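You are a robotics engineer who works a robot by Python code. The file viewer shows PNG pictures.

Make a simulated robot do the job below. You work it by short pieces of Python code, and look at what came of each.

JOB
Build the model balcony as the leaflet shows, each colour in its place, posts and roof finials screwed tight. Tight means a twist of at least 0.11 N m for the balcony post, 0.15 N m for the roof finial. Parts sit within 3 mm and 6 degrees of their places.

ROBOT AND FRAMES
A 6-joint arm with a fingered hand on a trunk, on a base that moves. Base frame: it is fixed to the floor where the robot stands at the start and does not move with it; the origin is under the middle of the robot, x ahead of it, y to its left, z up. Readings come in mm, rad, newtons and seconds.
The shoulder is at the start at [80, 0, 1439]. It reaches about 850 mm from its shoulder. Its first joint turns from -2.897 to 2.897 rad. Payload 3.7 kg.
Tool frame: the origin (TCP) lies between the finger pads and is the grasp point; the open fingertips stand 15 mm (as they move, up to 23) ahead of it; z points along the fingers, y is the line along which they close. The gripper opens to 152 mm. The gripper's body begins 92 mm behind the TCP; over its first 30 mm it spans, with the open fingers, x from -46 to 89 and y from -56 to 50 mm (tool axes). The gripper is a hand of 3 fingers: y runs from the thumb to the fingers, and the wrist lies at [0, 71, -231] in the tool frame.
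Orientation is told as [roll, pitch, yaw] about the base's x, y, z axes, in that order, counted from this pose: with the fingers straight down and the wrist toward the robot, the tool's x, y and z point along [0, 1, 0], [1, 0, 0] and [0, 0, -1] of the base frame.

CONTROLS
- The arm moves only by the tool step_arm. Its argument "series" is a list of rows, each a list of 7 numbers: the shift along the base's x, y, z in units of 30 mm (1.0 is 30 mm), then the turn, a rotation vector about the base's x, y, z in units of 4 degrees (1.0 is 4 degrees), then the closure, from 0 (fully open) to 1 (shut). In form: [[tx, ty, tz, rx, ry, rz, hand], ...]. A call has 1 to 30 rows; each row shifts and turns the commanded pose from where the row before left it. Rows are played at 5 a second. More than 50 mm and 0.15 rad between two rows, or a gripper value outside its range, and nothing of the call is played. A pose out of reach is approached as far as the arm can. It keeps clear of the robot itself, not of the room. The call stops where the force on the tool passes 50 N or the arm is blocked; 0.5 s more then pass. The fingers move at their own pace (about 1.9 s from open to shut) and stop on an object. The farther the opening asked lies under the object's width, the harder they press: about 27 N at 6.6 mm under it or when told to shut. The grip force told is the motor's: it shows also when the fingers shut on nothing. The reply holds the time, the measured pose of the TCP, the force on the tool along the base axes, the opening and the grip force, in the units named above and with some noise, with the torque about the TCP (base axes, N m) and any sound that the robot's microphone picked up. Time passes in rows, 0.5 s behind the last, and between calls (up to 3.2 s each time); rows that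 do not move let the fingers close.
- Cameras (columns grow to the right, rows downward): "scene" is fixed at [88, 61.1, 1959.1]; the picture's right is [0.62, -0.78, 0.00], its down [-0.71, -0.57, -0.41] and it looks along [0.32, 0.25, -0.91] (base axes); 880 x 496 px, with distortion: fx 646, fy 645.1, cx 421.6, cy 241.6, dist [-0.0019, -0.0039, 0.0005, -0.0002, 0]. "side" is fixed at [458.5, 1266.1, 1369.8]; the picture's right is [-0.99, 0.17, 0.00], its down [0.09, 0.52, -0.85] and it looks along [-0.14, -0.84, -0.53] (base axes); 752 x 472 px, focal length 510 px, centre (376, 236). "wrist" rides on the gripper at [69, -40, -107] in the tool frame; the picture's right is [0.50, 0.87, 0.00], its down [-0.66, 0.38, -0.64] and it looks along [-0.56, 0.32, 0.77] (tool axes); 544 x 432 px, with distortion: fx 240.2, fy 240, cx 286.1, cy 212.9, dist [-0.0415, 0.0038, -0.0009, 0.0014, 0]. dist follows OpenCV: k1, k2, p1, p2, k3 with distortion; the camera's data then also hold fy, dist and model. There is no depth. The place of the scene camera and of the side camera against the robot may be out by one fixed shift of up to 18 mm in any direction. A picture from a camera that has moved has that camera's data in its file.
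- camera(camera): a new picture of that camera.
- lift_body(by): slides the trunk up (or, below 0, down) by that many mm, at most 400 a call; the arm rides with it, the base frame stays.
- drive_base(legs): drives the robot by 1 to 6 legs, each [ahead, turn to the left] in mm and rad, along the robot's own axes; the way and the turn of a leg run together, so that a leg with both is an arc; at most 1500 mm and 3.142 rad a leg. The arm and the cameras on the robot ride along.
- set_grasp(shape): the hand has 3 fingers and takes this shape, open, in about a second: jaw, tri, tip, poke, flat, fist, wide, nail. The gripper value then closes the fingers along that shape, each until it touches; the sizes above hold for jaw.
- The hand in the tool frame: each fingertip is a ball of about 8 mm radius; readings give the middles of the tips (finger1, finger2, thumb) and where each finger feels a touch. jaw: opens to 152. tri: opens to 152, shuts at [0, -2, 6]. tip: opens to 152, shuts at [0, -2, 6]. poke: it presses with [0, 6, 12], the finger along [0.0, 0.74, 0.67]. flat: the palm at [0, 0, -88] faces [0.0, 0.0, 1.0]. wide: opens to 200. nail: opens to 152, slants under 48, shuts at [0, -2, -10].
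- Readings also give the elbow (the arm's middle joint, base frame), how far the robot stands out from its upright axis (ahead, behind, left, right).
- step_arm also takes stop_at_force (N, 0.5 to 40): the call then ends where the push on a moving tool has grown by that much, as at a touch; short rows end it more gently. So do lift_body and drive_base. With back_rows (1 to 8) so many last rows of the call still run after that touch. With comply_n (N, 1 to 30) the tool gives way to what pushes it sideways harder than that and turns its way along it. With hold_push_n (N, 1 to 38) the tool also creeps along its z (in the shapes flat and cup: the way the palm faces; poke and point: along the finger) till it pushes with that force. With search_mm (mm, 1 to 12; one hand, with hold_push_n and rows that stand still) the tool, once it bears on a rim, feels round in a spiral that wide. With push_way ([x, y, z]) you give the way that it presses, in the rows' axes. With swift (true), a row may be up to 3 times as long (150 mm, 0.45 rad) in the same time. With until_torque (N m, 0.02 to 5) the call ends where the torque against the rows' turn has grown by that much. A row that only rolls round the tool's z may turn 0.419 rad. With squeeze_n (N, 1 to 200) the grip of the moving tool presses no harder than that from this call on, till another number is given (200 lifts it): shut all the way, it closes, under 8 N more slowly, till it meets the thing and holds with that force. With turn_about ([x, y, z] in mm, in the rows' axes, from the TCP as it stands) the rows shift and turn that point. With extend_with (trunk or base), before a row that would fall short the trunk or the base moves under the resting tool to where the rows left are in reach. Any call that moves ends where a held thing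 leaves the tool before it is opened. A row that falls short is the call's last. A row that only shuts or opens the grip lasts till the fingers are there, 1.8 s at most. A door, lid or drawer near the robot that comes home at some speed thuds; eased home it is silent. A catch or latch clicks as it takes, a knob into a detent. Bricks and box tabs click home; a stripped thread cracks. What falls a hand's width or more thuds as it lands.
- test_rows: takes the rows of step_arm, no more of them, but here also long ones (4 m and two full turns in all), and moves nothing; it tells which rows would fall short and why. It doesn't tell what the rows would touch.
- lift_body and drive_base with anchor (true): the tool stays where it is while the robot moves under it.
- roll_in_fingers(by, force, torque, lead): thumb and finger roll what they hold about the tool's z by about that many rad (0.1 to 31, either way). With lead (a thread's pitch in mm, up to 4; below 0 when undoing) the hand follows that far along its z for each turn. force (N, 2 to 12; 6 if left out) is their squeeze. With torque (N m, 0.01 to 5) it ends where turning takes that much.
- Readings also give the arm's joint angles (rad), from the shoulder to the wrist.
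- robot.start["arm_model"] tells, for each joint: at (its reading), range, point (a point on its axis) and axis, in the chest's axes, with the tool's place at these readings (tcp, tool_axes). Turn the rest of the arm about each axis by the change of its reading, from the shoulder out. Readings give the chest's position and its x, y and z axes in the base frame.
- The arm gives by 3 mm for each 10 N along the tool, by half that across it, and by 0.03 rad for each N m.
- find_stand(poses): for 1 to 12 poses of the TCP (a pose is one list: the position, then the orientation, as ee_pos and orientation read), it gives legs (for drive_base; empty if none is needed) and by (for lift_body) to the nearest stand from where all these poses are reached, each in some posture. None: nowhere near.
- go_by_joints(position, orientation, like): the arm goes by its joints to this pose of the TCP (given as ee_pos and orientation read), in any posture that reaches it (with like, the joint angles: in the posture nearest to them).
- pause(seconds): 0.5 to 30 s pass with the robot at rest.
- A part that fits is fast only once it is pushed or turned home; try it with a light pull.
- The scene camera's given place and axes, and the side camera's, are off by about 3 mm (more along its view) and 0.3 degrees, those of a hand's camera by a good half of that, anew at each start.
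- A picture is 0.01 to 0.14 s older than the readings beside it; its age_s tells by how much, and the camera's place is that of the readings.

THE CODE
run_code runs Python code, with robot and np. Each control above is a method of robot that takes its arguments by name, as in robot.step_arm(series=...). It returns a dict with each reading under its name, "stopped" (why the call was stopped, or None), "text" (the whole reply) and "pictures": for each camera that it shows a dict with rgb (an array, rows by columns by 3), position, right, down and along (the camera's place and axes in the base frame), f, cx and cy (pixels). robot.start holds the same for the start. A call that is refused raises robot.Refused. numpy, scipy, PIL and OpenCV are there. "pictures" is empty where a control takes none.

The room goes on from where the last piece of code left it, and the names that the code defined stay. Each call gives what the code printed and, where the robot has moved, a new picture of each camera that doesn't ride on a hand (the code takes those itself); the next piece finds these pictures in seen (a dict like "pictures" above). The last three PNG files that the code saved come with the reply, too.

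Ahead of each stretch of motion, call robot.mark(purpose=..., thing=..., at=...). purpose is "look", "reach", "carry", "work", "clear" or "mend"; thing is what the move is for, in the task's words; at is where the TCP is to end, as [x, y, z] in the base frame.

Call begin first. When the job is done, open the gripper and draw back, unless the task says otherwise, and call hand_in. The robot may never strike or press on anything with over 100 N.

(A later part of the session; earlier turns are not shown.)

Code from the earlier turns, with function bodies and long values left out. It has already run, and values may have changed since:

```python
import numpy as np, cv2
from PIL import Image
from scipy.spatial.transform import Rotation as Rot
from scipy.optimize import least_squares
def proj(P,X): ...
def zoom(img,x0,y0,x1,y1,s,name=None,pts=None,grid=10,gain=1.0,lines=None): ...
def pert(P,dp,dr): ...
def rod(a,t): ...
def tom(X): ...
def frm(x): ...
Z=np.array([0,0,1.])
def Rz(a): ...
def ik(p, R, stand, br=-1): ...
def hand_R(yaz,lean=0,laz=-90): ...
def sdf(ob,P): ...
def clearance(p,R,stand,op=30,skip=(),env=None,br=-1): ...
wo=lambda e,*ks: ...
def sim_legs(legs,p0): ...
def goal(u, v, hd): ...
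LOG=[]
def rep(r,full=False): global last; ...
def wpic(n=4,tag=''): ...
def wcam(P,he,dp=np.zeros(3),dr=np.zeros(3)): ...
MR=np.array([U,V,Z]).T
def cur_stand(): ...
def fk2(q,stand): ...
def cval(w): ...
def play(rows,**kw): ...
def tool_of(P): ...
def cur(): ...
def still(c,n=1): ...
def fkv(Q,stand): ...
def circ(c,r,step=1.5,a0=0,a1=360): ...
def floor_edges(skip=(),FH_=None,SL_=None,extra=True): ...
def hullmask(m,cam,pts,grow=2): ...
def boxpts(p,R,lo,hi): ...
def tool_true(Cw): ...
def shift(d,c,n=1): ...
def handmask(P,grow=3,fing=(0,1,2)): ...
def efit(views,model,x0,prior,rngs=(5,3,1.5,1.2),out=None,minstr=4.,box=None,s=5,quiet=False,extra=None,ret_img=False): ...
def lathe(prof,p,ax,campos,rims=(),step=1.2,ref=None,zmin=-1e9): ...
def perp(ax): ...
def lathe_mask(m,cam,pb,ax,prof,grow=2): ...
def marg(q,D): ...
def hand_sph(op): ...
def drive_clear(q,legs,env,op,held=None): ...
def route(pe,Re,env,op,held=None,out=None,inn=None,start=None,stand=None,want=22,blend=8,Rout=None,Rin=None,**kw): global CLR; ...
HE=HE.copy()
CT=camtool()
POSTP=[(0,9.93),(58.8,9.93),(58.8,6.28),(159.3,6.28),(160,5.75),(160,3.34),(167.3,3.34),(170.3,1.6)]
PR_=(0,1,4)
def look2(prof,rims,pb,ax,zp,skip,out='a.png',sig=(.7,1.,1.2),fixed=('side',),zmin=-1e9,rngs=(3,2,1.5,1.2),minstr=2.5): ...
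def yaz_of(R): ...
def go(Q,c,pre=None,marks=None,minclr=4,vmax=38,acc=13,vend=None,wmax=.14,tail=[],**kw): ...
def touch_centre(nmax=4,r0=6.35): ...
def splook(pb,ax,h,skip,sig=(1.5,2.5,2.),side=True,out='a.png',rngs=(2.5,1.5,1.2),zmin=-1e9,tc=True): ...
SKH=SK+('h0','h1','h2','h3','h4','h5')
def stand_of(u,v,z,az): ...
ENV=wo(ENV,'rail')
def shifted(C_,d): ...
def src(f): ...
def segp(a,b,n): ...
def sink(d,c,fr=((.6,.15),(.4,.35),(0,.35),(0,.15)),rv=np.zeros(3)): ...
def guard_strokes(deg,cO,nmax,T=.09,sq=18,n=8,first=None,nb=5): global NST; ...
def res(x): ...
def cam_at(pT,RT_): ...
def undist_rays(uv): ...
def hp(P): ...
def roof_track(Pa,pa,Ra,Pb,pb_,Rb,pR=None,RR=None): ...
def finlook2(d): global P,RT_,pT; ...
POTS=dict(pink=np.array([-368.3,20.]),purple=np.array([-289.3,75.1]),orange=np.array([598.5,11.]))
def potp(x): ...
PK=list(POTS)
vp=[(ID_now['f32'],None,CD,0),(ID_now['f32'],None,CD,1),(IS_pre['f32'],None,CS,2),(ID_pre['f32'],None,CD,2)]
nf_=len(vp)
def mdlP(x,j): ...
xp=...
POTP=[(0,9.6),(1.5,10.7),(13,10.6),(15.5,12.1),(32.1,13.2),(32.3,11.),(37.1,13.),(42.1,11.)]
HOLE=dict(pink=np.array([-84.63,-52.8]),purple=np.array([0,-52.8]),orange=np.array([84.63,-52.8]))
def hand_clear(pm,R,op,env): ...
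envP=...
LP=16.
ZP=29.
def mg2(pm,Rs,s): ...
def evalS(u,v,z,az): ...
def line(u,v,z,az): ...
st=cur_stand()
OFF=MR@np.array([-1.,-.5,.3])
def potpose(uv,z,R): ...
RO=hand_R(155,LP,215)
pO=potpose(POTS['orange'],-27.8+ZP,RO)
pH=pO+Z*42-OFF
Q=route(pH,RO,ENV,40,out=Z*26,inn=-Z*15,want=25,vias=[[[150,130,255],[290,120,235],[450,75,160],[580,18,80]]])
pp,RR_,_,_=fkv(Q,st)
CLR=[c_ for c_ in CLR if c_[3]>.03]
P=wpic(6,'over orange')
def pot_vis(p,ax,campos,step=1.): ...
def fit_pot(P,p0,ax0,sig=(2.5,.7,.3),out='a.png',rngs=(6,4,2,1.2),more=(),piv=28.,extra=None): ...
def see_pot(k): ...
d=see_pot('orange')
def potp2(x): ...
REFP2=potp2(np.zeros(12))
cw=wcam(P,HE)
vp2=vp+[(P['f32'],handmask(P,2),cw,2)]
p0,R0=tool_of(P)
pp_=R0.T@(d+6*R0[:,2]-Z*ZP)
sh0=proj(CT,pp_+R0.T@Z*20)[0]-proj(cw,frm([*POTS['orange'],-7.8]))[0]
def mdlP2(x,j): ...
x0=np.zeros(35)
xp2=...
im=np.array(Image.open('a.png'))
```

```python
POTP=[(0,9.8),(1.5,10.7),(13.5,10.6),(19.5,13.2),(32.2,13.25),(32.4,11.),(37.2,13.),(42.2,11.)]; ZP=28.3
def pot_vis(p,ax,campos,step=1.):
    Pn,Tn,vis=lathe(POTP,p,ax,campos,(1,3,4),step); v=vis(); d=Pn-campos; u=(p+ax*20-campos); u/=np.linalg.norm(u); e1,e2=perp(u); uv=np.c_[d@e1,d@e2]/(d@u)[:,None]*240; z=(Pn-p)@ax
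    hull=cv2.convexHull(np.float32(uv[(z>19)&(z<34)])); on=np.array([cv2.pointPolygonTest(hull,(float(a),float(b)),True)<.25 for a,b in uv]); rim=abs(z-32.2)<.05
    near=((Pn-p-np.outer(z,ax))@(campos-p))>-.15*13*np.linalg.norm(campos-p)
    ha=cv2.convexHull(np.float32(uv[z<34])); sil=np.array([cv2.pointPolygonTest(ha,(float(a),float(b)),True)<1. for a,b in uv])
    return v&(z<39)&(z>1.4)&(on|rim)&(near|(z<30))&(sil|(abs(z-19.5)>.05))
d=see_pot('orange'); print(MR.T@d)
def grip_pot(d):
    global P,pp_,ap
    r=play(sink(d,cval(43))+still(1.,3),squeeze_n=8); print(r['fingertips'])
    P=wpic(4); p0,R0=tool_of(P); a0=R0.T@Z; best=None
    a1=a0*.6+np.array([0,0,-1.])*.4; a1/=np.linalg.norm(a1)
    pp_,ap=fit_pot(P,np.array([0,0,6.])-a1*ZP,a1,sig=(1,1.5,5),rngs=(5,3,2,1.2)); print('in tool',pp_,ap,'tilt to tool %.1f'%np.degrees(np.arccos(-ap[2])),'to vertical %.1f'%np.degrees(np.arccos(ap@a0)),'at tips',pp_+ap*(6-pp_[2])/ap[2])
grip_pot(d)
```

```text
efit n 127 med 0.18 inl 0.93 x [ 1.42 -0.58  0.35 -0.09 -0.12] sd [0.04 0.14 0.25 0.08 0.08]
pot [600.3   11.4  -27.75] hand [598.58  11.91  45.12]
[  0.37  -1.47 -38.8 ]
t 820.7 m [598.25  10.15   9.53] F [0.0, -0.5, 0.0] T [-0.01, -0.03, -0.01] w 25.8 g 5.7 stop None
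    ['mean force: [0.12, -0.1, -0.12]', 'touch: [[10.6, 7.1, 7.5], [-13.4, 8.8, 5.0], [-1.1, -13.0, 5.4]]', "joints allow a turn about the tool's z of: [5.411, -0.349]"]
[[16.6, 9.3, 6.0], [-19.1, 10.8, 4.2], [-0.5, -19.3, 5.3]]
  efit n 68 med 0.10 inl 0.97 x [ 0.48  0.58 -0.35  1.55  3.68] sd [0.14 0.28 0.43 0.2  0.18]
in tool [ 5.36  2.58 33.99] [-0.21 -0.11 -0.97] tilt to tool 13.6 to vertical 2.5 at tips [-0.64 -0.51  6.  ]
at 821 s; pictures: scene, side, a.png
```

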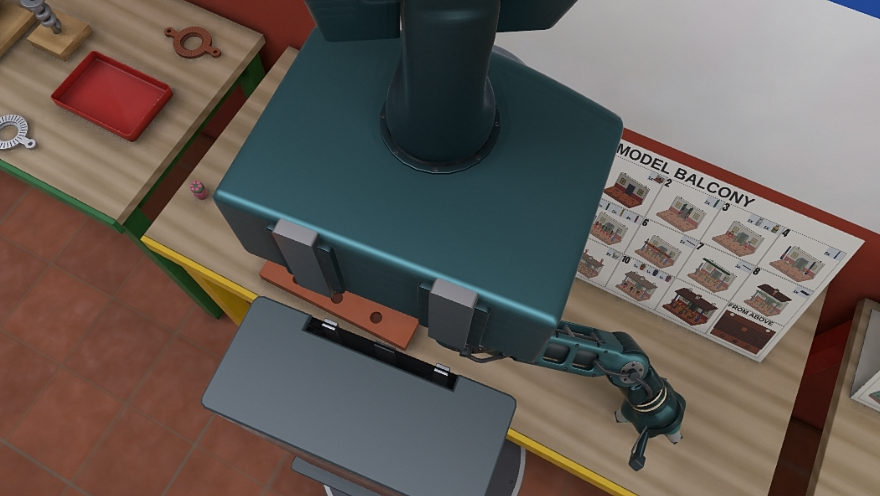

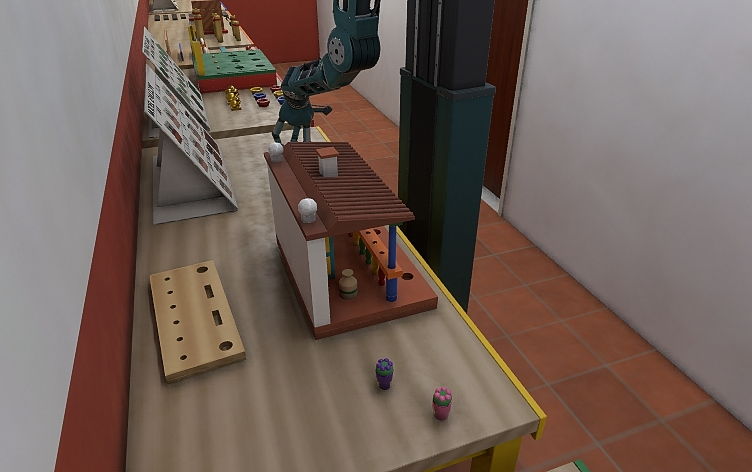

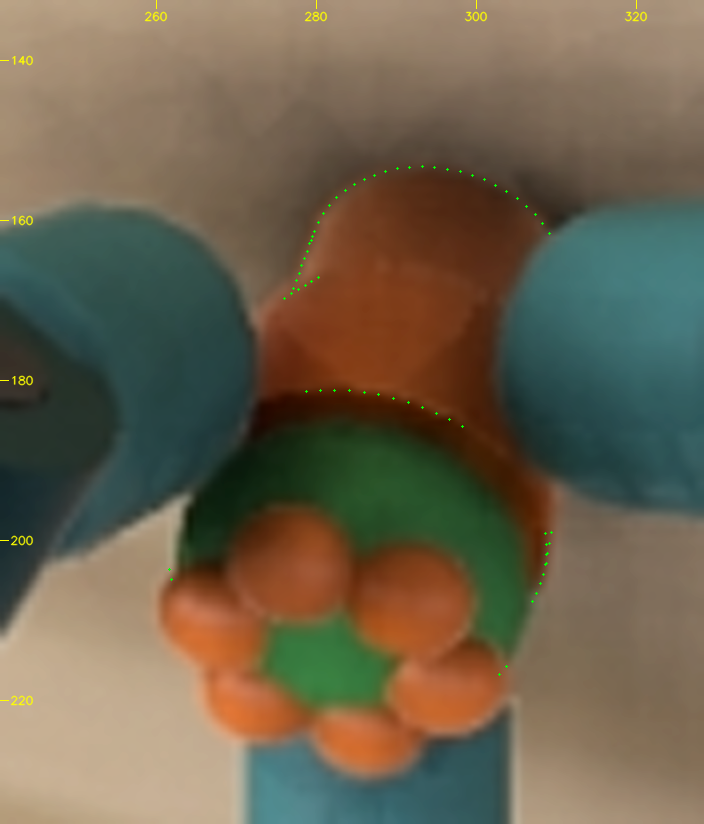

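```python
ENV.pop('orange'); st=cur_stand(); bp=np.array(last['chest position'][:2]+[st[1]])
def pot_sph(pp_,ap): return np.array([np.r_[pp_+ap*z,r_] for z,r_ in((10,11.5),(25,14.),(38,14.5))])
heldP=pot_sph(pp_,ap)
for (u,v,az) in((-45,-310,168),(-55,-300,168),(-60,-300,165),(-50,-290,162)):
    line(u,v,682,az); G=goal(u,v,az-90)
    s_=least_squares(lambda x:(sim_legs([(x[0],0),(0,G[2]-bp[2]),(x[1],0)],bp)[-1]-G)[:2],[-200,200]); lg=[[float(s_.x[0]),0.],[0.,float(G[2]-bp[2])],[float(s_.x[1]),0.]]
    s2=stand_of(u,v,tom(st[0])[2],az)
    for pm in([100,-105,72],[120,-110,72]):
        q,el,w,D=ik(frm(pm),hand_R(-152,12,-90),s2); p_,R_=fk2(q,st)
        print('     legs',np.round(lg,2).tolist(),pm,'q',q,'marg %.2f'%marg(q[None],np.array([D]))[0],'here',tom(p_).round(),round(yaz_of(R_)),'clear',drive_clear(q,lg,ENV,27,heldP))
```

```text
(-45, -310, 682, 168) pink  0.14( -75)/ 0.29  purple  0.16( -95)/ 0.36  orange -1.07(-180)/ 0.52
     legs [[-210.46, 0.0], [0.0, 1.27], [228.87, 0.0]] [100, -105, 72] q [ 1.95 -0.42  1.86 -0.36 -0.69 -2.39] marg 0.38 here [ 470. -164.   72.] 134 clear (np.float64(41.7), np.float64(85.7))
     legs [[-210.46, 0.0], [0.0, 1.27], [228.87, 0.0]] [120, -110, 72] q [ 2.07 -0.39  1.85 -0.22 -0.66 -2.58] marg 0.41 here [ 471. -184.   72.] 134 clear (np.float64(44.1), np.float64(85.7))
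(-55, -300, 682, 168) pink  0.20( -75)/ 0.24  purple  0.22( -95)/ 0.37  orange -1.09( 175)/ 0.50
     legs [[-202.4, 0.0], [0.0, 1.27], [238.38, 0.0]] [100, -105, 72] q [ 2.04 -0.42  1.87 -0.26 -0.66 -2.53] marg 0.38 here [ 464. -176.   72.] 134 clear (np.float64(41.7), np.float64(75.9))
     legs [[-202.4, 0.0], [0.0, 1.27], [238.38, 0.0]] [120, -110, 72] q [ 2.16 -0.39  1.85 -0.12 -0.65 -2.73] marg 0.27 here [ 465. -197.   72.] 134 clear (np.float64(44.1), np.float64(75.9))
(-60, -300, 682, 165) pink  0.21( -75)/ 0.22  purple  0.23( -95)/ 0.35  orange -1.12( 175)/ 0.49
     legs [[-221.5, 0.0], [0.0, 1.22], [249.29, 0.0]] [100, -105, 72] q [ 2.01 -0.41  1.86 -0.23 -0.66 -2.57] marg 0.39 here [ 470. -168.   72.] 137 clear (np.float64(41.7), np.float64(84.6))
     legs [[-221.5, 0.0], [0.0, 1.22], [249.29, 0.0]] [120, -110, 72] q [ 2.13 -0.38  1.84 -0.09 -0.65 -2.76] marg 0.24 here [ 472. -189.   72.] 137 clear (np.float64(44.1), np.float64(84.6))
(-50, -290, 682, 162) pink  0.21( -75)/ 0.17  purple  0.24( -95)/ 0.27  orange -1.05( 175)/ 0.47
     legs [[-226.54, 0.0], [0.0, 1.17], [244.38, 0.0]] [100, -105, 72] q [ 1.95 -0.45  1.88 -0.24 -0.64 -2.55] marg 0.35 here [ 461. -151.   72.] 140 clear (np.float64(41.7), np.float64(83.3))
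     legs [[-226.54, 0.0], [0.0, 1.17], [244.38, 0.0]] [120, -110, 72] q [ 2.08 -0.42  1.87 -0.09 -0.63 -2.76] marg 0.24 here [ 464. -171.   72.] 140 clear (np.float64(44.1), np.float64(83.3))
at 821 s; pictures: none, as the robot has not moved
```

```python
def col_dist(q,stand,op=27):
    p_,R_=fk2(q,stand); S_=hand_sph(op)[0]; X=(p_+S_[:,:3]@R_.T-stand[0])@Rz(stand[1])+[80,0,0]; return round(float((sdf(('b',(-136.5,0,-500),(78.5,135,700),0),X)-S_[:,3]).min()),1)
u,v,az=-50,-312,167; line(u,v,682,az); G=goal(u,v,az-90)
s_=least_squares(lambda x:(sim_legs([(x[0],0),(0,G[2]-bp[2]),(x[1],0)],bp)[-1]-G)[:2],[-200,200]); legs=[[float(s_.x[0]),0.],[0.,float(G[2]-bp[2])],[float(s_.x[1]),0.]]; s2=stand_of(u,v,tom(st[0])[2],az)
for pm in([100,-105,72],[85,-100,72],[70,-98,72],[85,-55,25]):
    q=ik(frm(pm),hand_R(-150,12,-90),s2)[0]; print(pm,'column',col_dist(q,s2),'drive',drive_clear(q,legs,ENV,27,heldP))
q=ik(frm([80,-99,72]),hand_R(-150,12,-90),s2)[0]; pD,RD=fk2(q,st); print(np.round(legs,2).tolist(),tom(pD))
Q=route(pD,RD,ENV,27,heldP,out=Z*25,want=25); print('column',min(col_dist(q_,st) for q_ in Q[::5]))
CLR=[c_ for c_ in CLR if not(c_[1]=='table' and c_[3]<.03)]
r=go(Q,1.,marks=('carry','orange pot',frm([84.6,-54,22])),minclr=8)
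P=wpic(4); pp_,ap=fit_pot(P,pp_,ap,sig=(1,1.5,5),rngs=(5,3,2,1.2)); print('in tool',pp_,ap,'tilt to tool %.1f'%np.degrees(np.arccos(-ap[2])))
```

```text
(-50, -312, 682, 167) pink  0.15( -75)/ 0.29  purple  0.17( -95)/ 0.37  orange -1.10(-180)/ 0.53
[100, -105, 72] column 19.8 drive (np.float64(41.7), np.float64(85.7))
[85, -100, 72] column 34.5 drive (np.float64(39.6), np.float64(85.7))
[70, -98, 72] column 33.1 drive (np.float64(38.9), np.float64(85.7))
[85, -55, 25] column 57.3 drive (np.float64(-11.0), np.float64(85.7))
[[-219.36, 0.0], [0.0, 1.26], [235.99, 0.0]] [ 474.55 -142.63   72.  ]
   cost 22   cost 22   cost 22
  clear: [(-1.9, 'table', 'held', 0.0), (12.5, 'table', 'fing', 0.0), (108.4, 'Roof', 'upper', 0.49), (110.7, 'Roof', 'fore', 0.93), (113.0, 'Roof3', 'upper', 1.0), (125.3, 'Beam', 'upper', 0.62)]
  q min [ 1.31 -0.42  1.22 -0.8  -0.73 -2.29] max [ 1.83 -0.    1.86 -0.43 -0.6  -1.72] margin 0.70
  length 226 top 72
column 36.0
9 rows: every row is in reach
t 822.9 m [ 475.38 -141.81   73.93] F [0.1, 0.1, -0.4] T [-0.01, 0.01, 0.0] w 25.7 g 5.6 stop None
    ['touch: [[11.0, 7.3, 7.1], [-13.0, 8.8, 4.8], [-0.1, -13.4, 5.1]]', "joints allow a turn about the tool's z of: [1.92, -0.175]"]
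  efit n 66 med 0.10 inl 0.89 x [ 0.16 -0.2   0.22  0.58 -0.8 ] sd [0.14 0.32 0.43 0.21 0.18]
in tool [ 5.13  2.68 33.8 ] [-0.2  -0.12 -0.97] tilt to tool 13.2
at 823 s; pictures: scene, side, a.png
```

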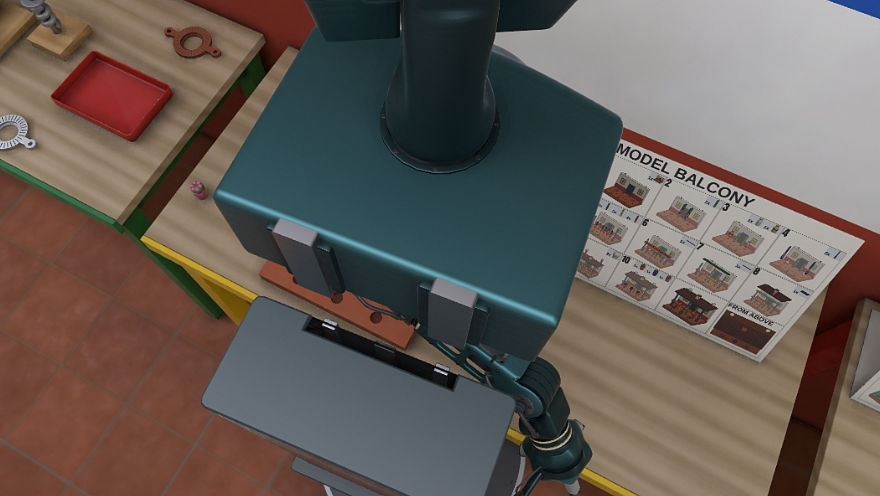

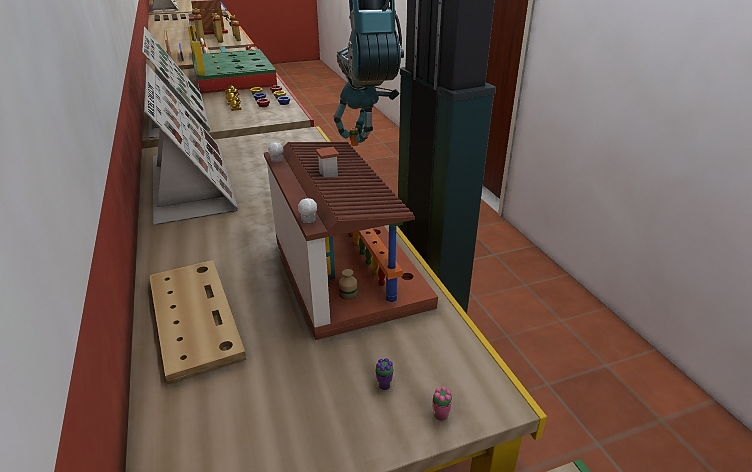

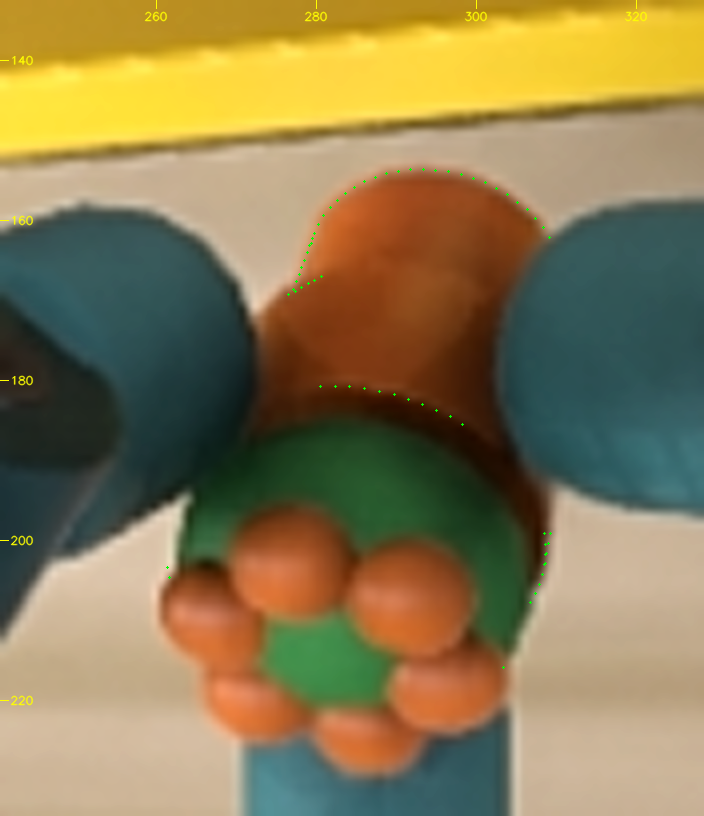

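```python
p0,R0=cur(); print(drive_clear(ik(p0,R0,st)[0],legs,ENV,27,heldP))
r=rep(robot.drive_base(legs=legs))
st=cur_stand(); p0,R0=cur(); print(r['robot x, y, heading'],'shoulder',tom(st[0]),np.degrees(st[1])+78.524,'tcp',tom(p0),yaz_of(R0))
P=wpic(6,'orange before holes'); zoom(P['rgb'],0,0,544,432,2,'b.png',grid=50)
pp_,ap=fit_pot(P,pp_,ap,sig=(1,1.5,5),rngs=(5,3,2,1.2),out=None); print('in tool',pp_,ap,'tilt to tool %.1f'%np.degrees(np.arccos(-ap[2])))
```

```text
(np.float64(40.1), np.float64(85.7))
t 829.7 m [ 74.89 -98.13  73.73] F [0.7, 0.1, 0.0] T [0.0, -0.02, -0.01] w 25.7 g 5.6 stop None
    ['touch: [[10.7, 6.6, 6.9], [-12.7, 7.6, 4.8], [-1.5, -12.9, 4.2]]']
[29.1, 356.7, 1.547] shoulder [ -53.96 -313.06  683.93] 167.1659369149611 tcp [ 76.04 -97.18  72.99] -150.14294603571963
  efit n 65 med 0.11 inl 0.97 x [ 0.1   0.08  0.01 -0.31  0.27] sd [0.13 0.33 0.46 0.22 0.18]
in tool [ 5.18  2.43 33.81] [-0.2  -0.11 -0.97] tilt to tool 13.2
at 830 s; pictures: scene, side, b.png
```

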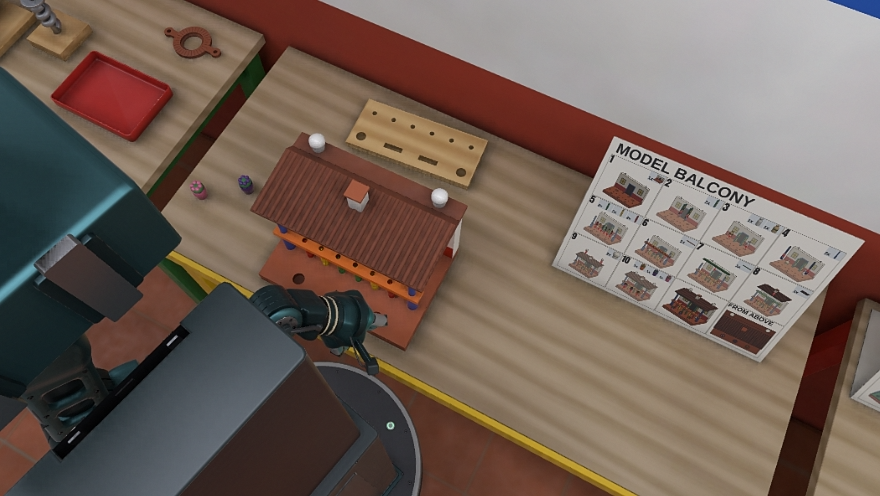

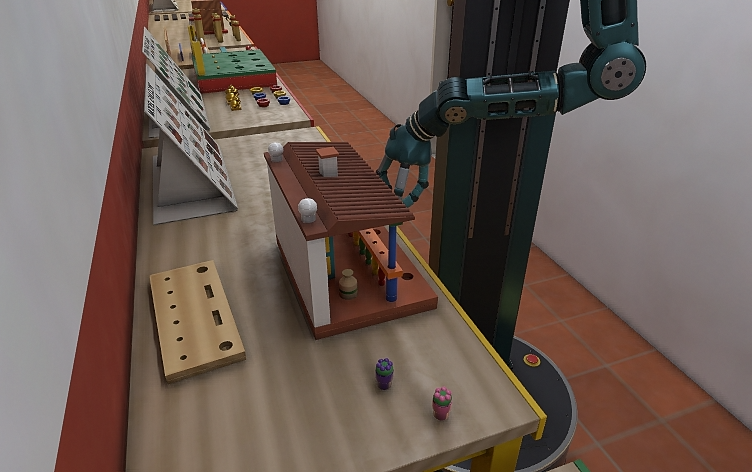

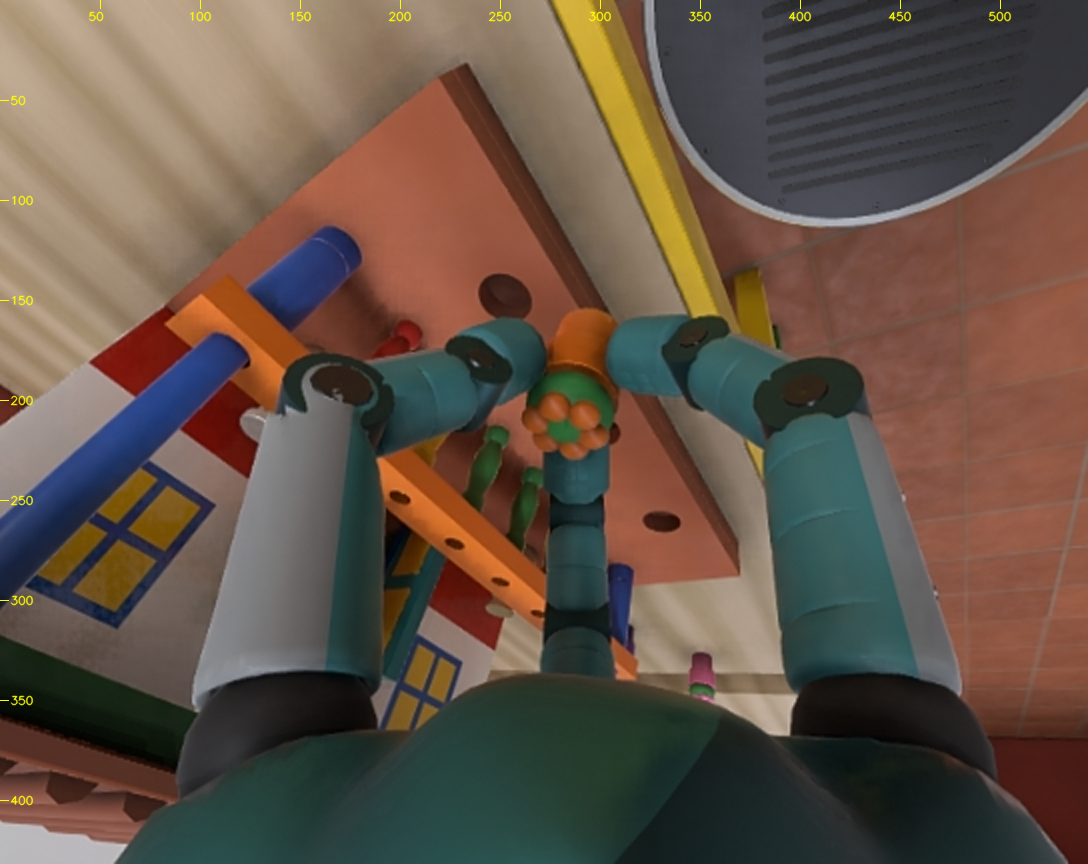

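```python
FO=dict(v=-79.6,uL=-159.,uR=159.); FILLED=[]
def land(cam0,fo):
    Pm,Tm=floor_edges(SKH+tuple(FILLED)); S=[(Pm,Tm),segp((fo['uL'],fo['v'],0),(fo['uR'],fo['v'],0),50),segp((fo['uR'],fo['v'],0),(fo['uR'],20,0),20),segp((fo['uL'],fo['v'],0),(fo['uL'],-15,0),10)]
    return frm(np.vstack([s[0] for s in S])),np.vstack([s[1] for s in S])@MR.T
def occl(P,cam0,held=None,keys='SPRo'):
    m=handmask(P,3)
    if held is not None: m=lathe_mask(m,CT,held[0],held[1],POTP+[(50,13.5)],3)
    for k,ob in ENV.items():
        if k[:2] in('Sp','PL','PR','Ra','Po') and (k[0]!='P' or k[:2]=='Po' or 'P' in keys):
            pts=boxpts(np.array(ob[1],float),Rz(ob[3]),-np.array(ob[2]),np.array(ob[2])) if ob[0]=='b' else np.vstack([circ((ob[1][0],ob[1][1],z),ob[2],3)[0] for z in (ob[3],ob[4])])
            if ((frm(pts)-cam0['position'])@cam0['along']).min()>15: hullmask(m,cam0,frm(pts),2)
    return m
def locate3(P,held=None,out='c.png',free=False,off=None,rngs=(6,4,2,1.2)):
    cam0=wcam(P,HE); cam0=pert(cam0,np.zeros(3) if off is None else off,np.zeros(3)); m=occl(P,cam0,held); m2=occl(P,cam0,held,keys='')
    LP_=[lathe(POSTP,frm([134.4*s_,0,0]),Z,cam0['position'],PR_,2.) for s_ in(-1,1)]; XP=np.vstack([l[0] for l in LP_]); TP=np.vstack([l[1] for l in LP_]); zz=tom(XP)[:,2]; VP=np.concatenate([l[2]() for l in LP_])&(zz<140)&(zz>3)
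    def mdl(x,j):
        c=pert(cam0,x[:3],x[3:6]/1000)
        if j==1: return XP[VP],TP[VP],c
        X,T_=land(cam0,{k:FO[k]+x[6+i] for i,k in enumerate(FO)} if free else FO); return X,T_,c
    x=efit([(P['f32'],m),(P['f32'],m2)],mdl,np.zeros(9 if free else 6),[2.]*3+[3.]*3+([1]*3 if free else []),rngs,out,3.)
    return tool_true(pert(cam0,x[:3],x[3:6]/1000))+(x,)
pT,RT_,x=locate3(P,(pp_,ap),free=True); print('located',tom(pT),'off',MR.T@(pT-p0),np.degrees(Rot.from_matrix(MR.T@RT_@R0.T@MR).as_rotvec()))
```

```text
efit n 252 med 0.10 inl 0.89 x [-1.79  0.23  0.62 -2.06 -1.38 -0.65 -0.16  0.04  0.36] sd [0.34 0.12 0.32 0.74 2.08 0.4  0.08 0.3  0.07]
located [ 75.72 -98.75  73.51] off [-0.32 -1.57  0.52] [ 0.05 -0.13 -0.04]
at 830 s; pictures: c.png
```

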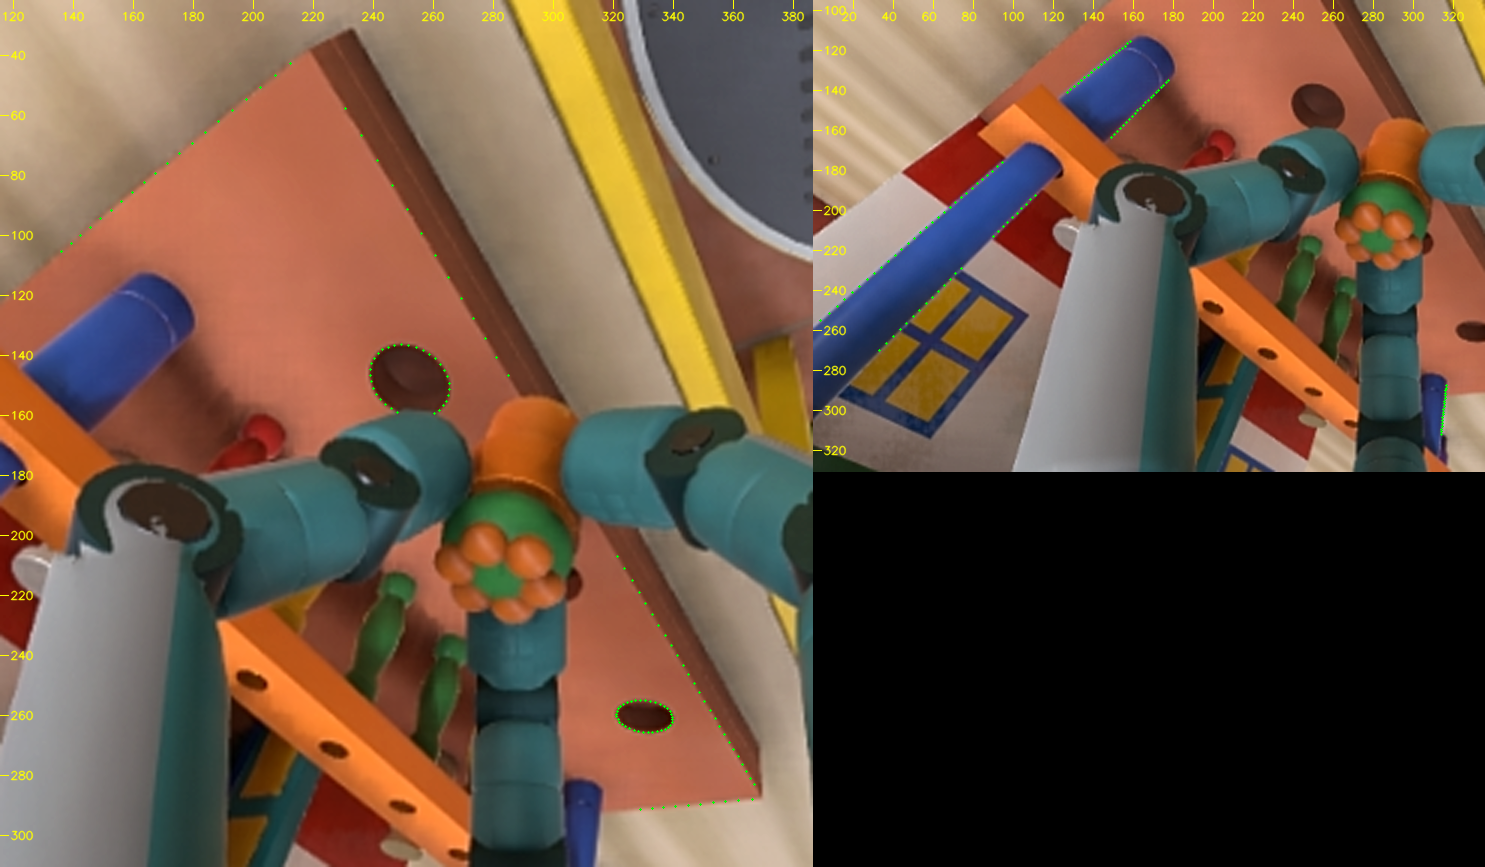

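```python
FO=dict(v=-79.7,uL=-159.1,uR=159.2); OFF=pT-p0
def pot_goal(k,pp_,ap,zb,lmax=11.5):
    Rv=hand_R(-150); tilt=np.degrees(np.arccos(-ap[2])); a_=Rv@ap; Ru=rod(np.cross(a_,Z)/max(1e-9,np.linalg.norm(np.cross(a_,Z))),np.radians(tilt))@Rv   # pot upright
    Rl=hand_R(-150,np.clip(tilt,9.5,lmax),-90); rv=Rot.from_matrix(Rl@Ru.T).as_rotvec(); n=np.degrees(np.linalg.norm(rv)); R=Rot.from_rotvec(rv*min(1,2.5/max(n,1e-6))).as_matrix()@Ru
    return frm(np.r_[HOLE[k],zb+4])-R@(pp_+ap*4),R
def potlook(k,off=None):
    global P,pp_,ap,pT,RT_
    P=wpic(6); t=np.array([l['touch'] for l in LOG[-2:] if l.get('touch') and all(x is not None for x in l['touch'])],float)
    pp_,ap=fit_pot(P,pp_,ap,sig=(.6,.8,2),rngs=(3,2,1.2)); pT,RT_,x=locate3(P,(pp_,ap),off=OFF if off is None else off,rngs=(4,2.5,1.2)); b=tom(pT+RT_@pp_)
    print('   bottom',b,'err',HOLE[k]-b[:2],'tilt',np.degrees((RT_@ap)@MR)[:2],'in tool',pp_,'off',MR.T@(pT-tool_of(P)[0])); return b
pg,Rg=pot_goal('orange',pp_,ap,5.); print(tom(pg),yaz_of(Rg),np.degrees(np.arccos(-Rg[2,2])),hand_clear(tom(pg),Rg,27,envP)[:3],hand_clear(tom(pg)-[0,0,17],Rg,35,envP)[:3])
Q=route(pg,Rg,ENV,27,pot_sph(pp_,ap),inn=-Z*8,start=(pT,RT_),want=12)
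CLR=[c_ for c_ in CLR if c_[1]!='floor' or c_[2]!='held']
r=go(Q,1.,minclr=6,vmax=25,acc=8)
b=potlook('orange')
```

```text
[ 84.15 -54.08  39.27] -150.50056363808787 11.499999999999975 [(12.9, 'Roof', 'palm'), (14.6, 'Rail', 'fing'), (18.0, 'PR', 'fing')] [(1.6, 'floor', 'fing'), (10.8, 'Rail', 'fing'), (15.4, 'PRc', 'fing')]
   cost 1   cost 4   cost 1
  clear: [(3.5, 'floor', 'held', 1.0), (10.7, 'Roof', 'palm', 0.9), (14.6, 'Rail', 'fing', 1.0), (18.0, 'PR', 'fing', 1.0), (19.4, 'floor', 'fing', 1.0), (19.6, 'Beam', 'palm', 1.0)]
  q min [ 1.75 -0.42  1.63 -0.54 -0.71 -2.3 ] max [ 1.83 -0.26  1.87 -0.43 -0.68 -2.13] margin 0.70
  length 59 top 74
5 rows: every row is in reach
t 831.2 m [ 85.69 -55.32  37.93] F [-0.2, -0.1, -0.6] T [0.0, 0.03, 0.01] w 25.7 g 5.5 stop None
    ['touch: [[11.4, 7.4, 6.7], [-12.6, 7.5, 4.6], [-0.7, -13.4, 5.4]]', "joints allow a turn about the tool's z of: [5.585, -0.175]"]
  efit n 62 med 0.10 inl 0.94 x [-0.09  0.33 -0.46  0.07  0.13] sd [0.12 0.28 0.39 0.2  0.17]
  efit n 189 med 0.14 inl 0.90 x [ 1.17 -0.24 -0.66 -1.79 -0.08 -0.2 ] sd [0.24 0.1  0.2  0.71 1.87 0.37]
   bottom [ 84.66 -53.08   4.05] err [-0.03  0.28] tilt [-0.02  1.89] in tool [ 5.01  2.61 34.29] off [ 0.34 -0.48 -0.29]
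at 831 s; pictures: scene, side, a.png, c.png
```

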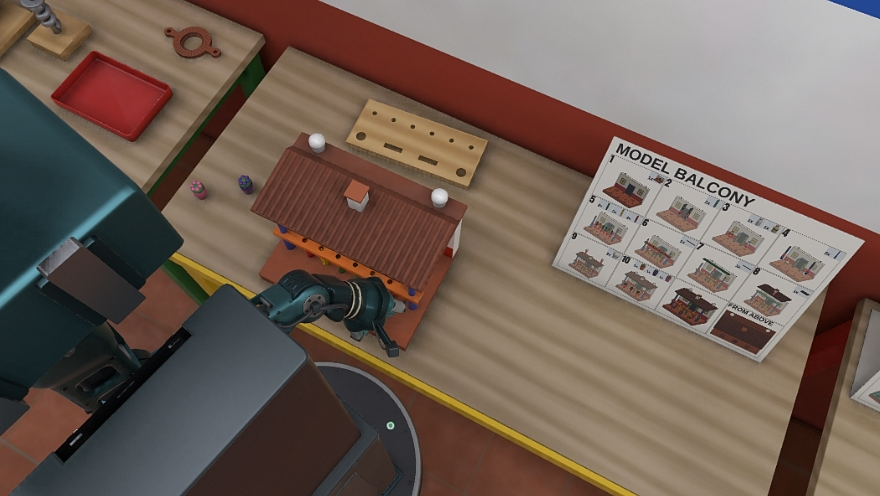

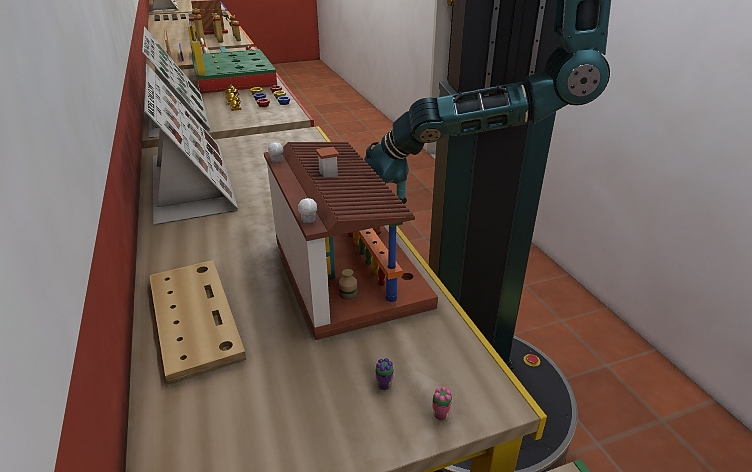

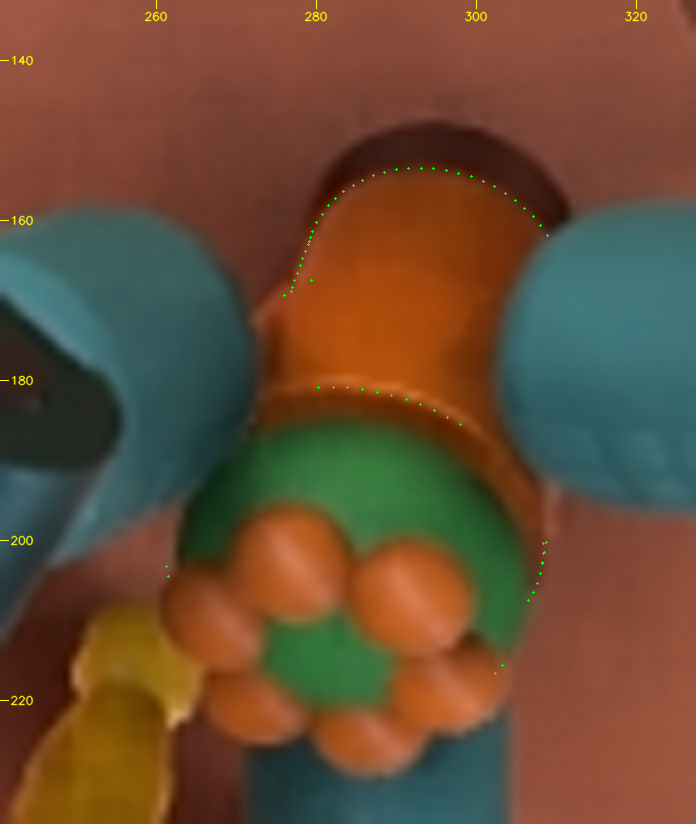

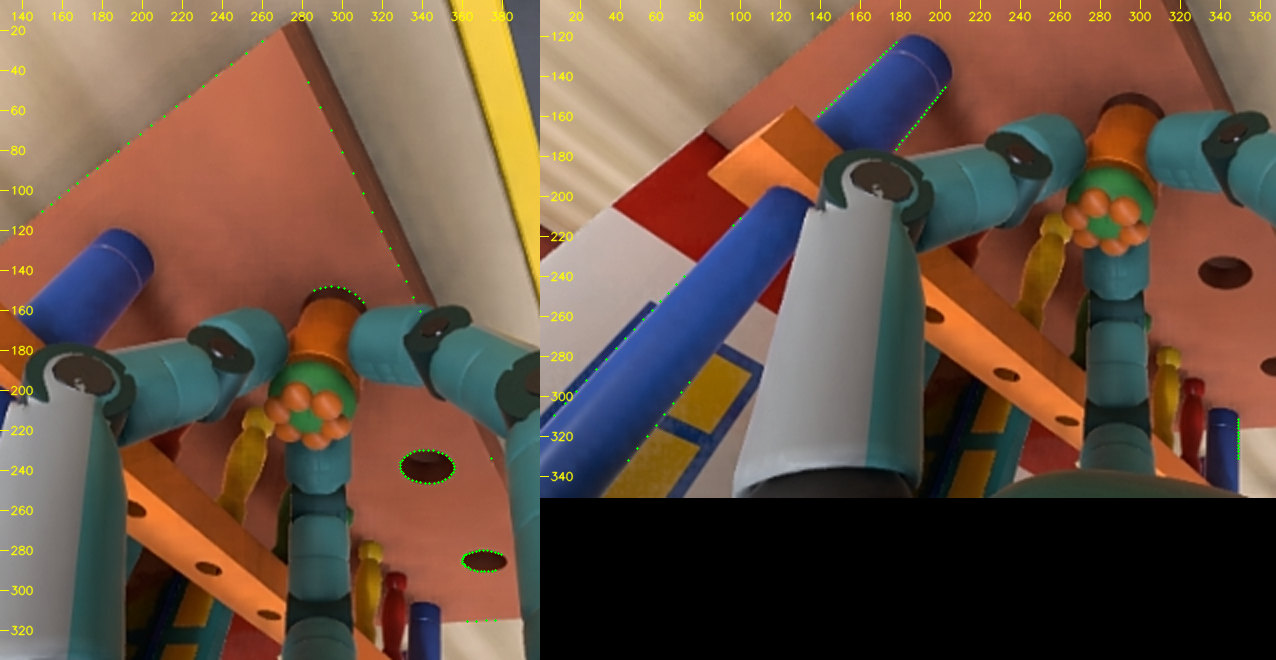

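```python
def seat(b,k):
    e=HOLE[k]-b[:2]; n=int(np.ceil((b[2]+14)/2.6))
    return play(shift(MR@np.r_[e*.7,-1.5],1.)+shift([0,0,-(b[2]+12.5)],1.,n),stop_at_force=2.5)
r=seat(b,'orange'); b=potlook('orange')
```

```text
t 833.5 m [ 83.42 -54.46  22.93] F [-1.1, -0.4, 1.0] T [0.03, 0.01, 0.01] w 25.8 g 6.1 stop stopped in row 8: the force on the tool changed by as much as was asked; the commanded pose now lies on the row's line, as far along as the tool got
    ['touch: [[11.7, 7.8, 8.1], [-12.6, 8.0, 5.3], [-0.4, -13.2, 4.8]]', "joints allow a turn about the tool's z of: [5.585, -0.175]", "stopped in row 8: the force on the tool changed by as much as was asked; the commanded pose now lies on the row's line, as far along as the tool got"]
  efit n 42 med 0.39 inl 0.64 x [ 0.66  0.61 -0.85  1.85  1.43] sd [0.16 0.38 0.51 0.35 0.3 ]
  efit n 163 med 0.12 inl 0.94 x [ 0.95 -1.19  1.58 -0.21 -0.47 -1.14] sd [0.2  0.1  0.2  0.76 1.89 0.42]
   bottom [ 84.62 -53.23 -12.08] err [0.01 0.43] tilt [0.83 4.  ] in tool [ 5.26  2.93 35.05] off [ 1.14 -0.75  2.1 ]
at 833 s; pictures: scene, side, a.png, c.png
```

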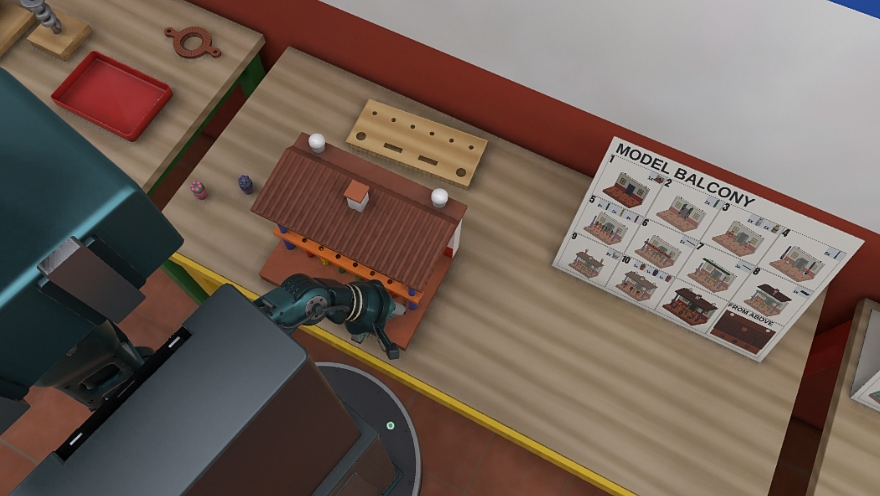

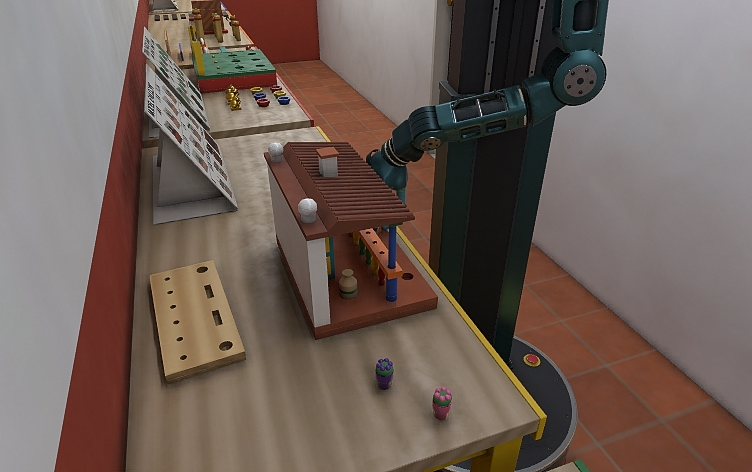

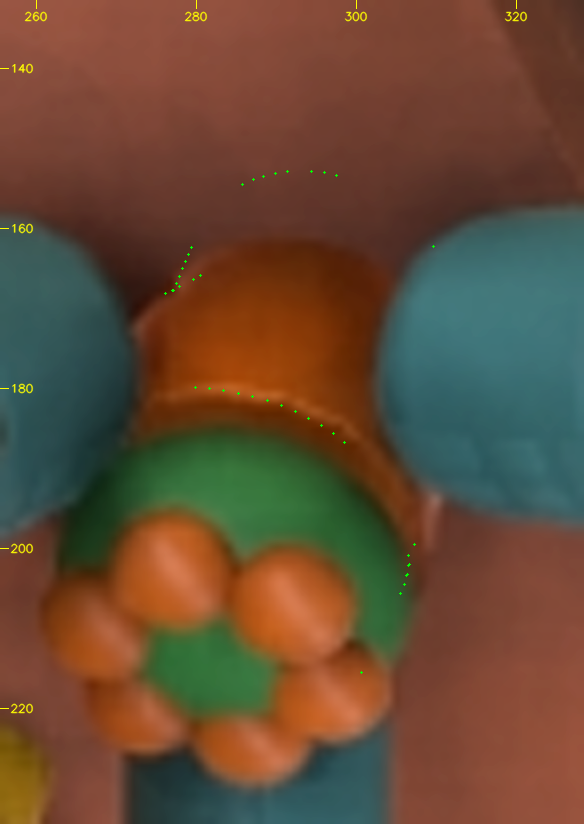

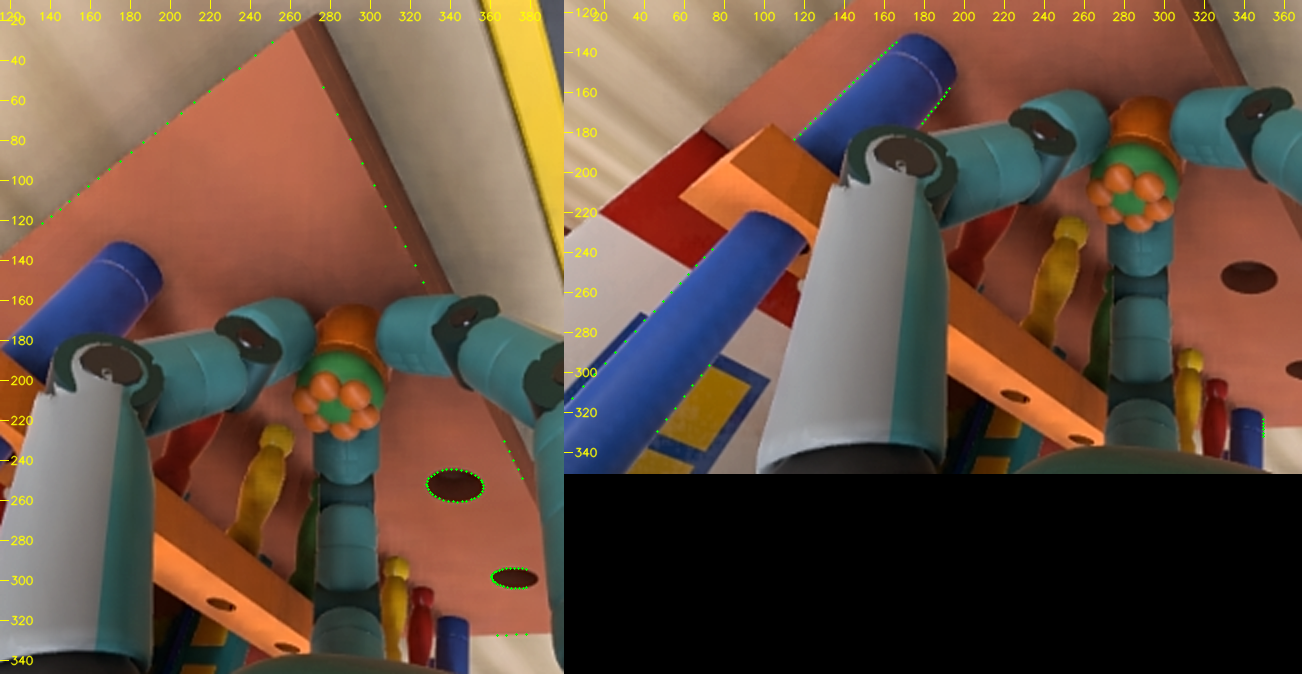

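```python
def placed(k,h): ENV['Pot'+k]=('c',tuple(HOLE[k]),13.5,0,37); FILLED.append(h)
placed('orange','p2'); LP=13.5
def plan_pick(k,ys):
    best=None
    for y in ys:
        R=hand_R(y,LP,y+60); p=potpose(POTS[k],-27.8+ZP,R); q,D,o=clearance(p,R,st,43,env=wo(ENV,k,'table')); m=marg(q[None],np.array([D]))[0]; o2=clearance(p+Z*42,R,st,43,env=wo(ENV,k,'table'))[2]
        print('  ',y,'marg %.2f'%m,[(float(a),b_,c_) for a,b_,c_ in (o[0],o2[0])])
plan_pick('purple',range(-130,-70,10)); plan_pick('pink',range(-110,-50,10))
```

```text
-130 marg -0.01 [(41.9, 'Rail', 'cam'), (16.1, 'Roof', 'cam')]
   -120 marg 0.05 [(38.6, 'pink', 'fing'), (11.5, 'Roof', 'cam')]
   -110 marg 0.10 [(34.5, 'pink', 'fing'), (9.6, 'Roof', 'cam')]
   -100 marg 0.14 [(22.6, 'wall', 'cam'), (10.0, 'Roof', 'cam')]
   -90 marg 0.15 [(14.6, 'wall', 'cam'), (12.9, 'Roof', 'cam')]
   -80 marg 0.16 [(10.6, 'Roof3', 'wr'), (18.2, 'wall', 'cam')]
   -110 marg 0.02 [(39.1, 'purple', 'fing'), (56.0, 'purple', 'fing')]
   -100 marg 0.07 [(44.9, 'purple', 'fing'), (59.9, 'purple', 'fing')]
   -90 marg 0.11 [(51.6, 'purple', 'fing'), (64.2, 'purple', 'fing')]
   -80 marg 0.13 [(54.6, 'purple', 'fing'), (61.0, 'purple', 'fing')]
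   -70 marg 0.14 [(43.8, 'purple', 'fing'), (53.7, 'purple', 'fing')]
   -60 marg 0.03 [(33.0, 'purple', 'fing'), (47.1, 'purple', 'fing')]
at 833 s; pictures: none, as the robot has not moved
```

```python
LP=12.5; OFF=MR@np.array([.6,-.9,.5])
def to_pot(k,y,vias,prev):
    global P,r,CLR
    R=hand_R(y,LP,y+60); p=potpose(POTS[k],-27.8+ZP,R); out=-RT_[:,2]*38
    p0,R0=cur(); Q=route(p+Z*40+(pT-p0)*0,R,ENV,40,out=out,inn=-Z*6+MR@np.array([0,2.,0]),start=(pT,RT_),want=20,vias=vias)
    pp,RR_,_,_=fkv(Q,st); print([tom(pp[i]).round().tolist()+[round(yaz_of(RR_[i]))] for i in range(0,len(Q),len(Q)//9)],'column',min(col_dist(q_,st) for q_ in Q[::6]))
    return Q,p,p0+out
Q,pK,pOut=to_pot('purple',-112,[[[60,-85,72],[-80,-110,72],[-230,-70,68],[-285,40,58]]],'orange')
```

```text
cost 170
  clear: [(2.3, 'floor', 'fing', 0.0), (2.9, 'Potorange', 'fing', 0.03), (8.6, 'Roof', 'cam', 0.98), (9.6, 'purple', 'fing', 1.0), (9.7, 'Roof3', 'cam', 0.98), (10.6, 'Roof2', 'cam', 0.97)]
  q min [ 0.51 -0.43  1.06 -0.86 -1.07 -2.26] max [ 1.77  0.26  1.89 -0.42 -0.63 -1.57] margin 0.68
  length 551 top 71
[[85.0, -54.0, 23.0, -151], [67.0, -66.0, 69.0, -146], [6.0, -76.0, 70.0, -139], [-55.0, -88.0, 68.0, -132], [-117.0, -91.0, 62.0, -124], [-178.0, -86.0, 53.0, -116], [-238.0, -74.0, 42.0, -110], [-285.0, -36.0, 36.0, -109], [-298.0, 22.0, 49.0, -112], [-289.0, 71.0, 52.0, -113]] column 50.3
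at 833 s; pictures: none, as the robot has not moved
```

```python
def to_pot(k,y,vias):
    R=hand_R(y,LP,y+60); p=potpose(POTS[k],-27.8+ZP,R); out=(-RT_[:,2]*.55+Z*.45)*38
    p0,R0=cur(); Q=route(p+Z*40,R,ENV,42,out=out,inn=-Z*6+MR@np.array([0,2.,0]),start=(pT,RT_),want=20,vias=vias)
    pp,RR_,_,_=fkv(Q,st); print([tom(pp[i]).round().tolist()+[round(yaz_of(RR_[i]))] for i in range(0,len(Q),len(Q)//9)],'column',min(col_dist(q_,st) for q_ in Q[::6]))
    return Q,p,p0+out
Q,pK,pOut=to_pot('purple',-112,[[[60,-85,72],[-80,-110,72],[-230,-70,68],[-285,40,58]]])
CLR=[c_ for c_ in CLR if not(c_[1]=='floor' and c_[3]<.02)]
r=go(Q,cval(42),pre=(('clear','orange pot',pOut),still(cval(42),2)),marks=('reach','purple pot',pK),minclr=4)
if r is not None:
    P=wpic(6,'over purple'); zoom(P['rgb'],0,0,544,432,2,'b.png',grid=50); d=see_pot('purple'); print(MR.T@d)
```

```text
cost 167
  clear: [(2.2, 'floor', 'fing', 0.0), (4.5, 'Potorange', 'fing', 0.03), (8.3, 'Roof', 'palm', 0.06), (8.7, 'Roof', 'cam', 0.97), (9.6, 'Roof3', 'cam', 0.97), (10.2, 'purple', 'fing', 1.0)]
  q min [ 0.49 -0.43  1.06 -0.86 -1.07 -2.36] max [ 1.77  0.26  1.88 -0.24 -0.63 -1.45] margin 0.65
  length 549 top 71
[[85.0, -54.0, 23.0, -151], [67.0, -65.0, 70.0, -147], [6.0, -78.0, 69.0, -139], [-55.0, -88.0, 66.0, -131], [-117.0, -91.0, 61.0, -125], [-178.0, -85.0, 55.0, -119], [-238.0, -71.0, 47.0, -114], [-285.0, -33.0, 42.0, -114], [-301.0, 25.0, 51.0, -115], [-289.0, 72.0, 51.0, -113]] column 51.6
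18 rows: every row is in reach
t 834.8 m [ 83.36 -54.24  22.63] F [0.0, -0.3, -1.6] T [0.02, 0.05, 0.02] w 41.0 g 0.1 stop None
    ['mean force: [-0.27, -0.34, 0.62]', "joints allow a turn about the tool's z of: [5.585, -0.175]"]
t 838.9 m [-288.47   75.15   47.13] F [0.2, -0.3, -0.6] T [0.01, -0.03, 0.01] w 41.1 g 0.0 stop None
    ["joints allow a turn about the tool's z of: [1.396, -0.698]"]
  efit n 130 med 0.23 inl 0.81 x [-0.57  1.48 -0.03  0.08 -0.06] sd [0.05 0.14 0.25 0.08 0.09]
pot [-291.5    75.68  -28.33] hand [-289.12   74.27   45.97]
[ -1.6    0.42 -40.13]
at 839 s; pictures: scene, side, b.png, a.png
```

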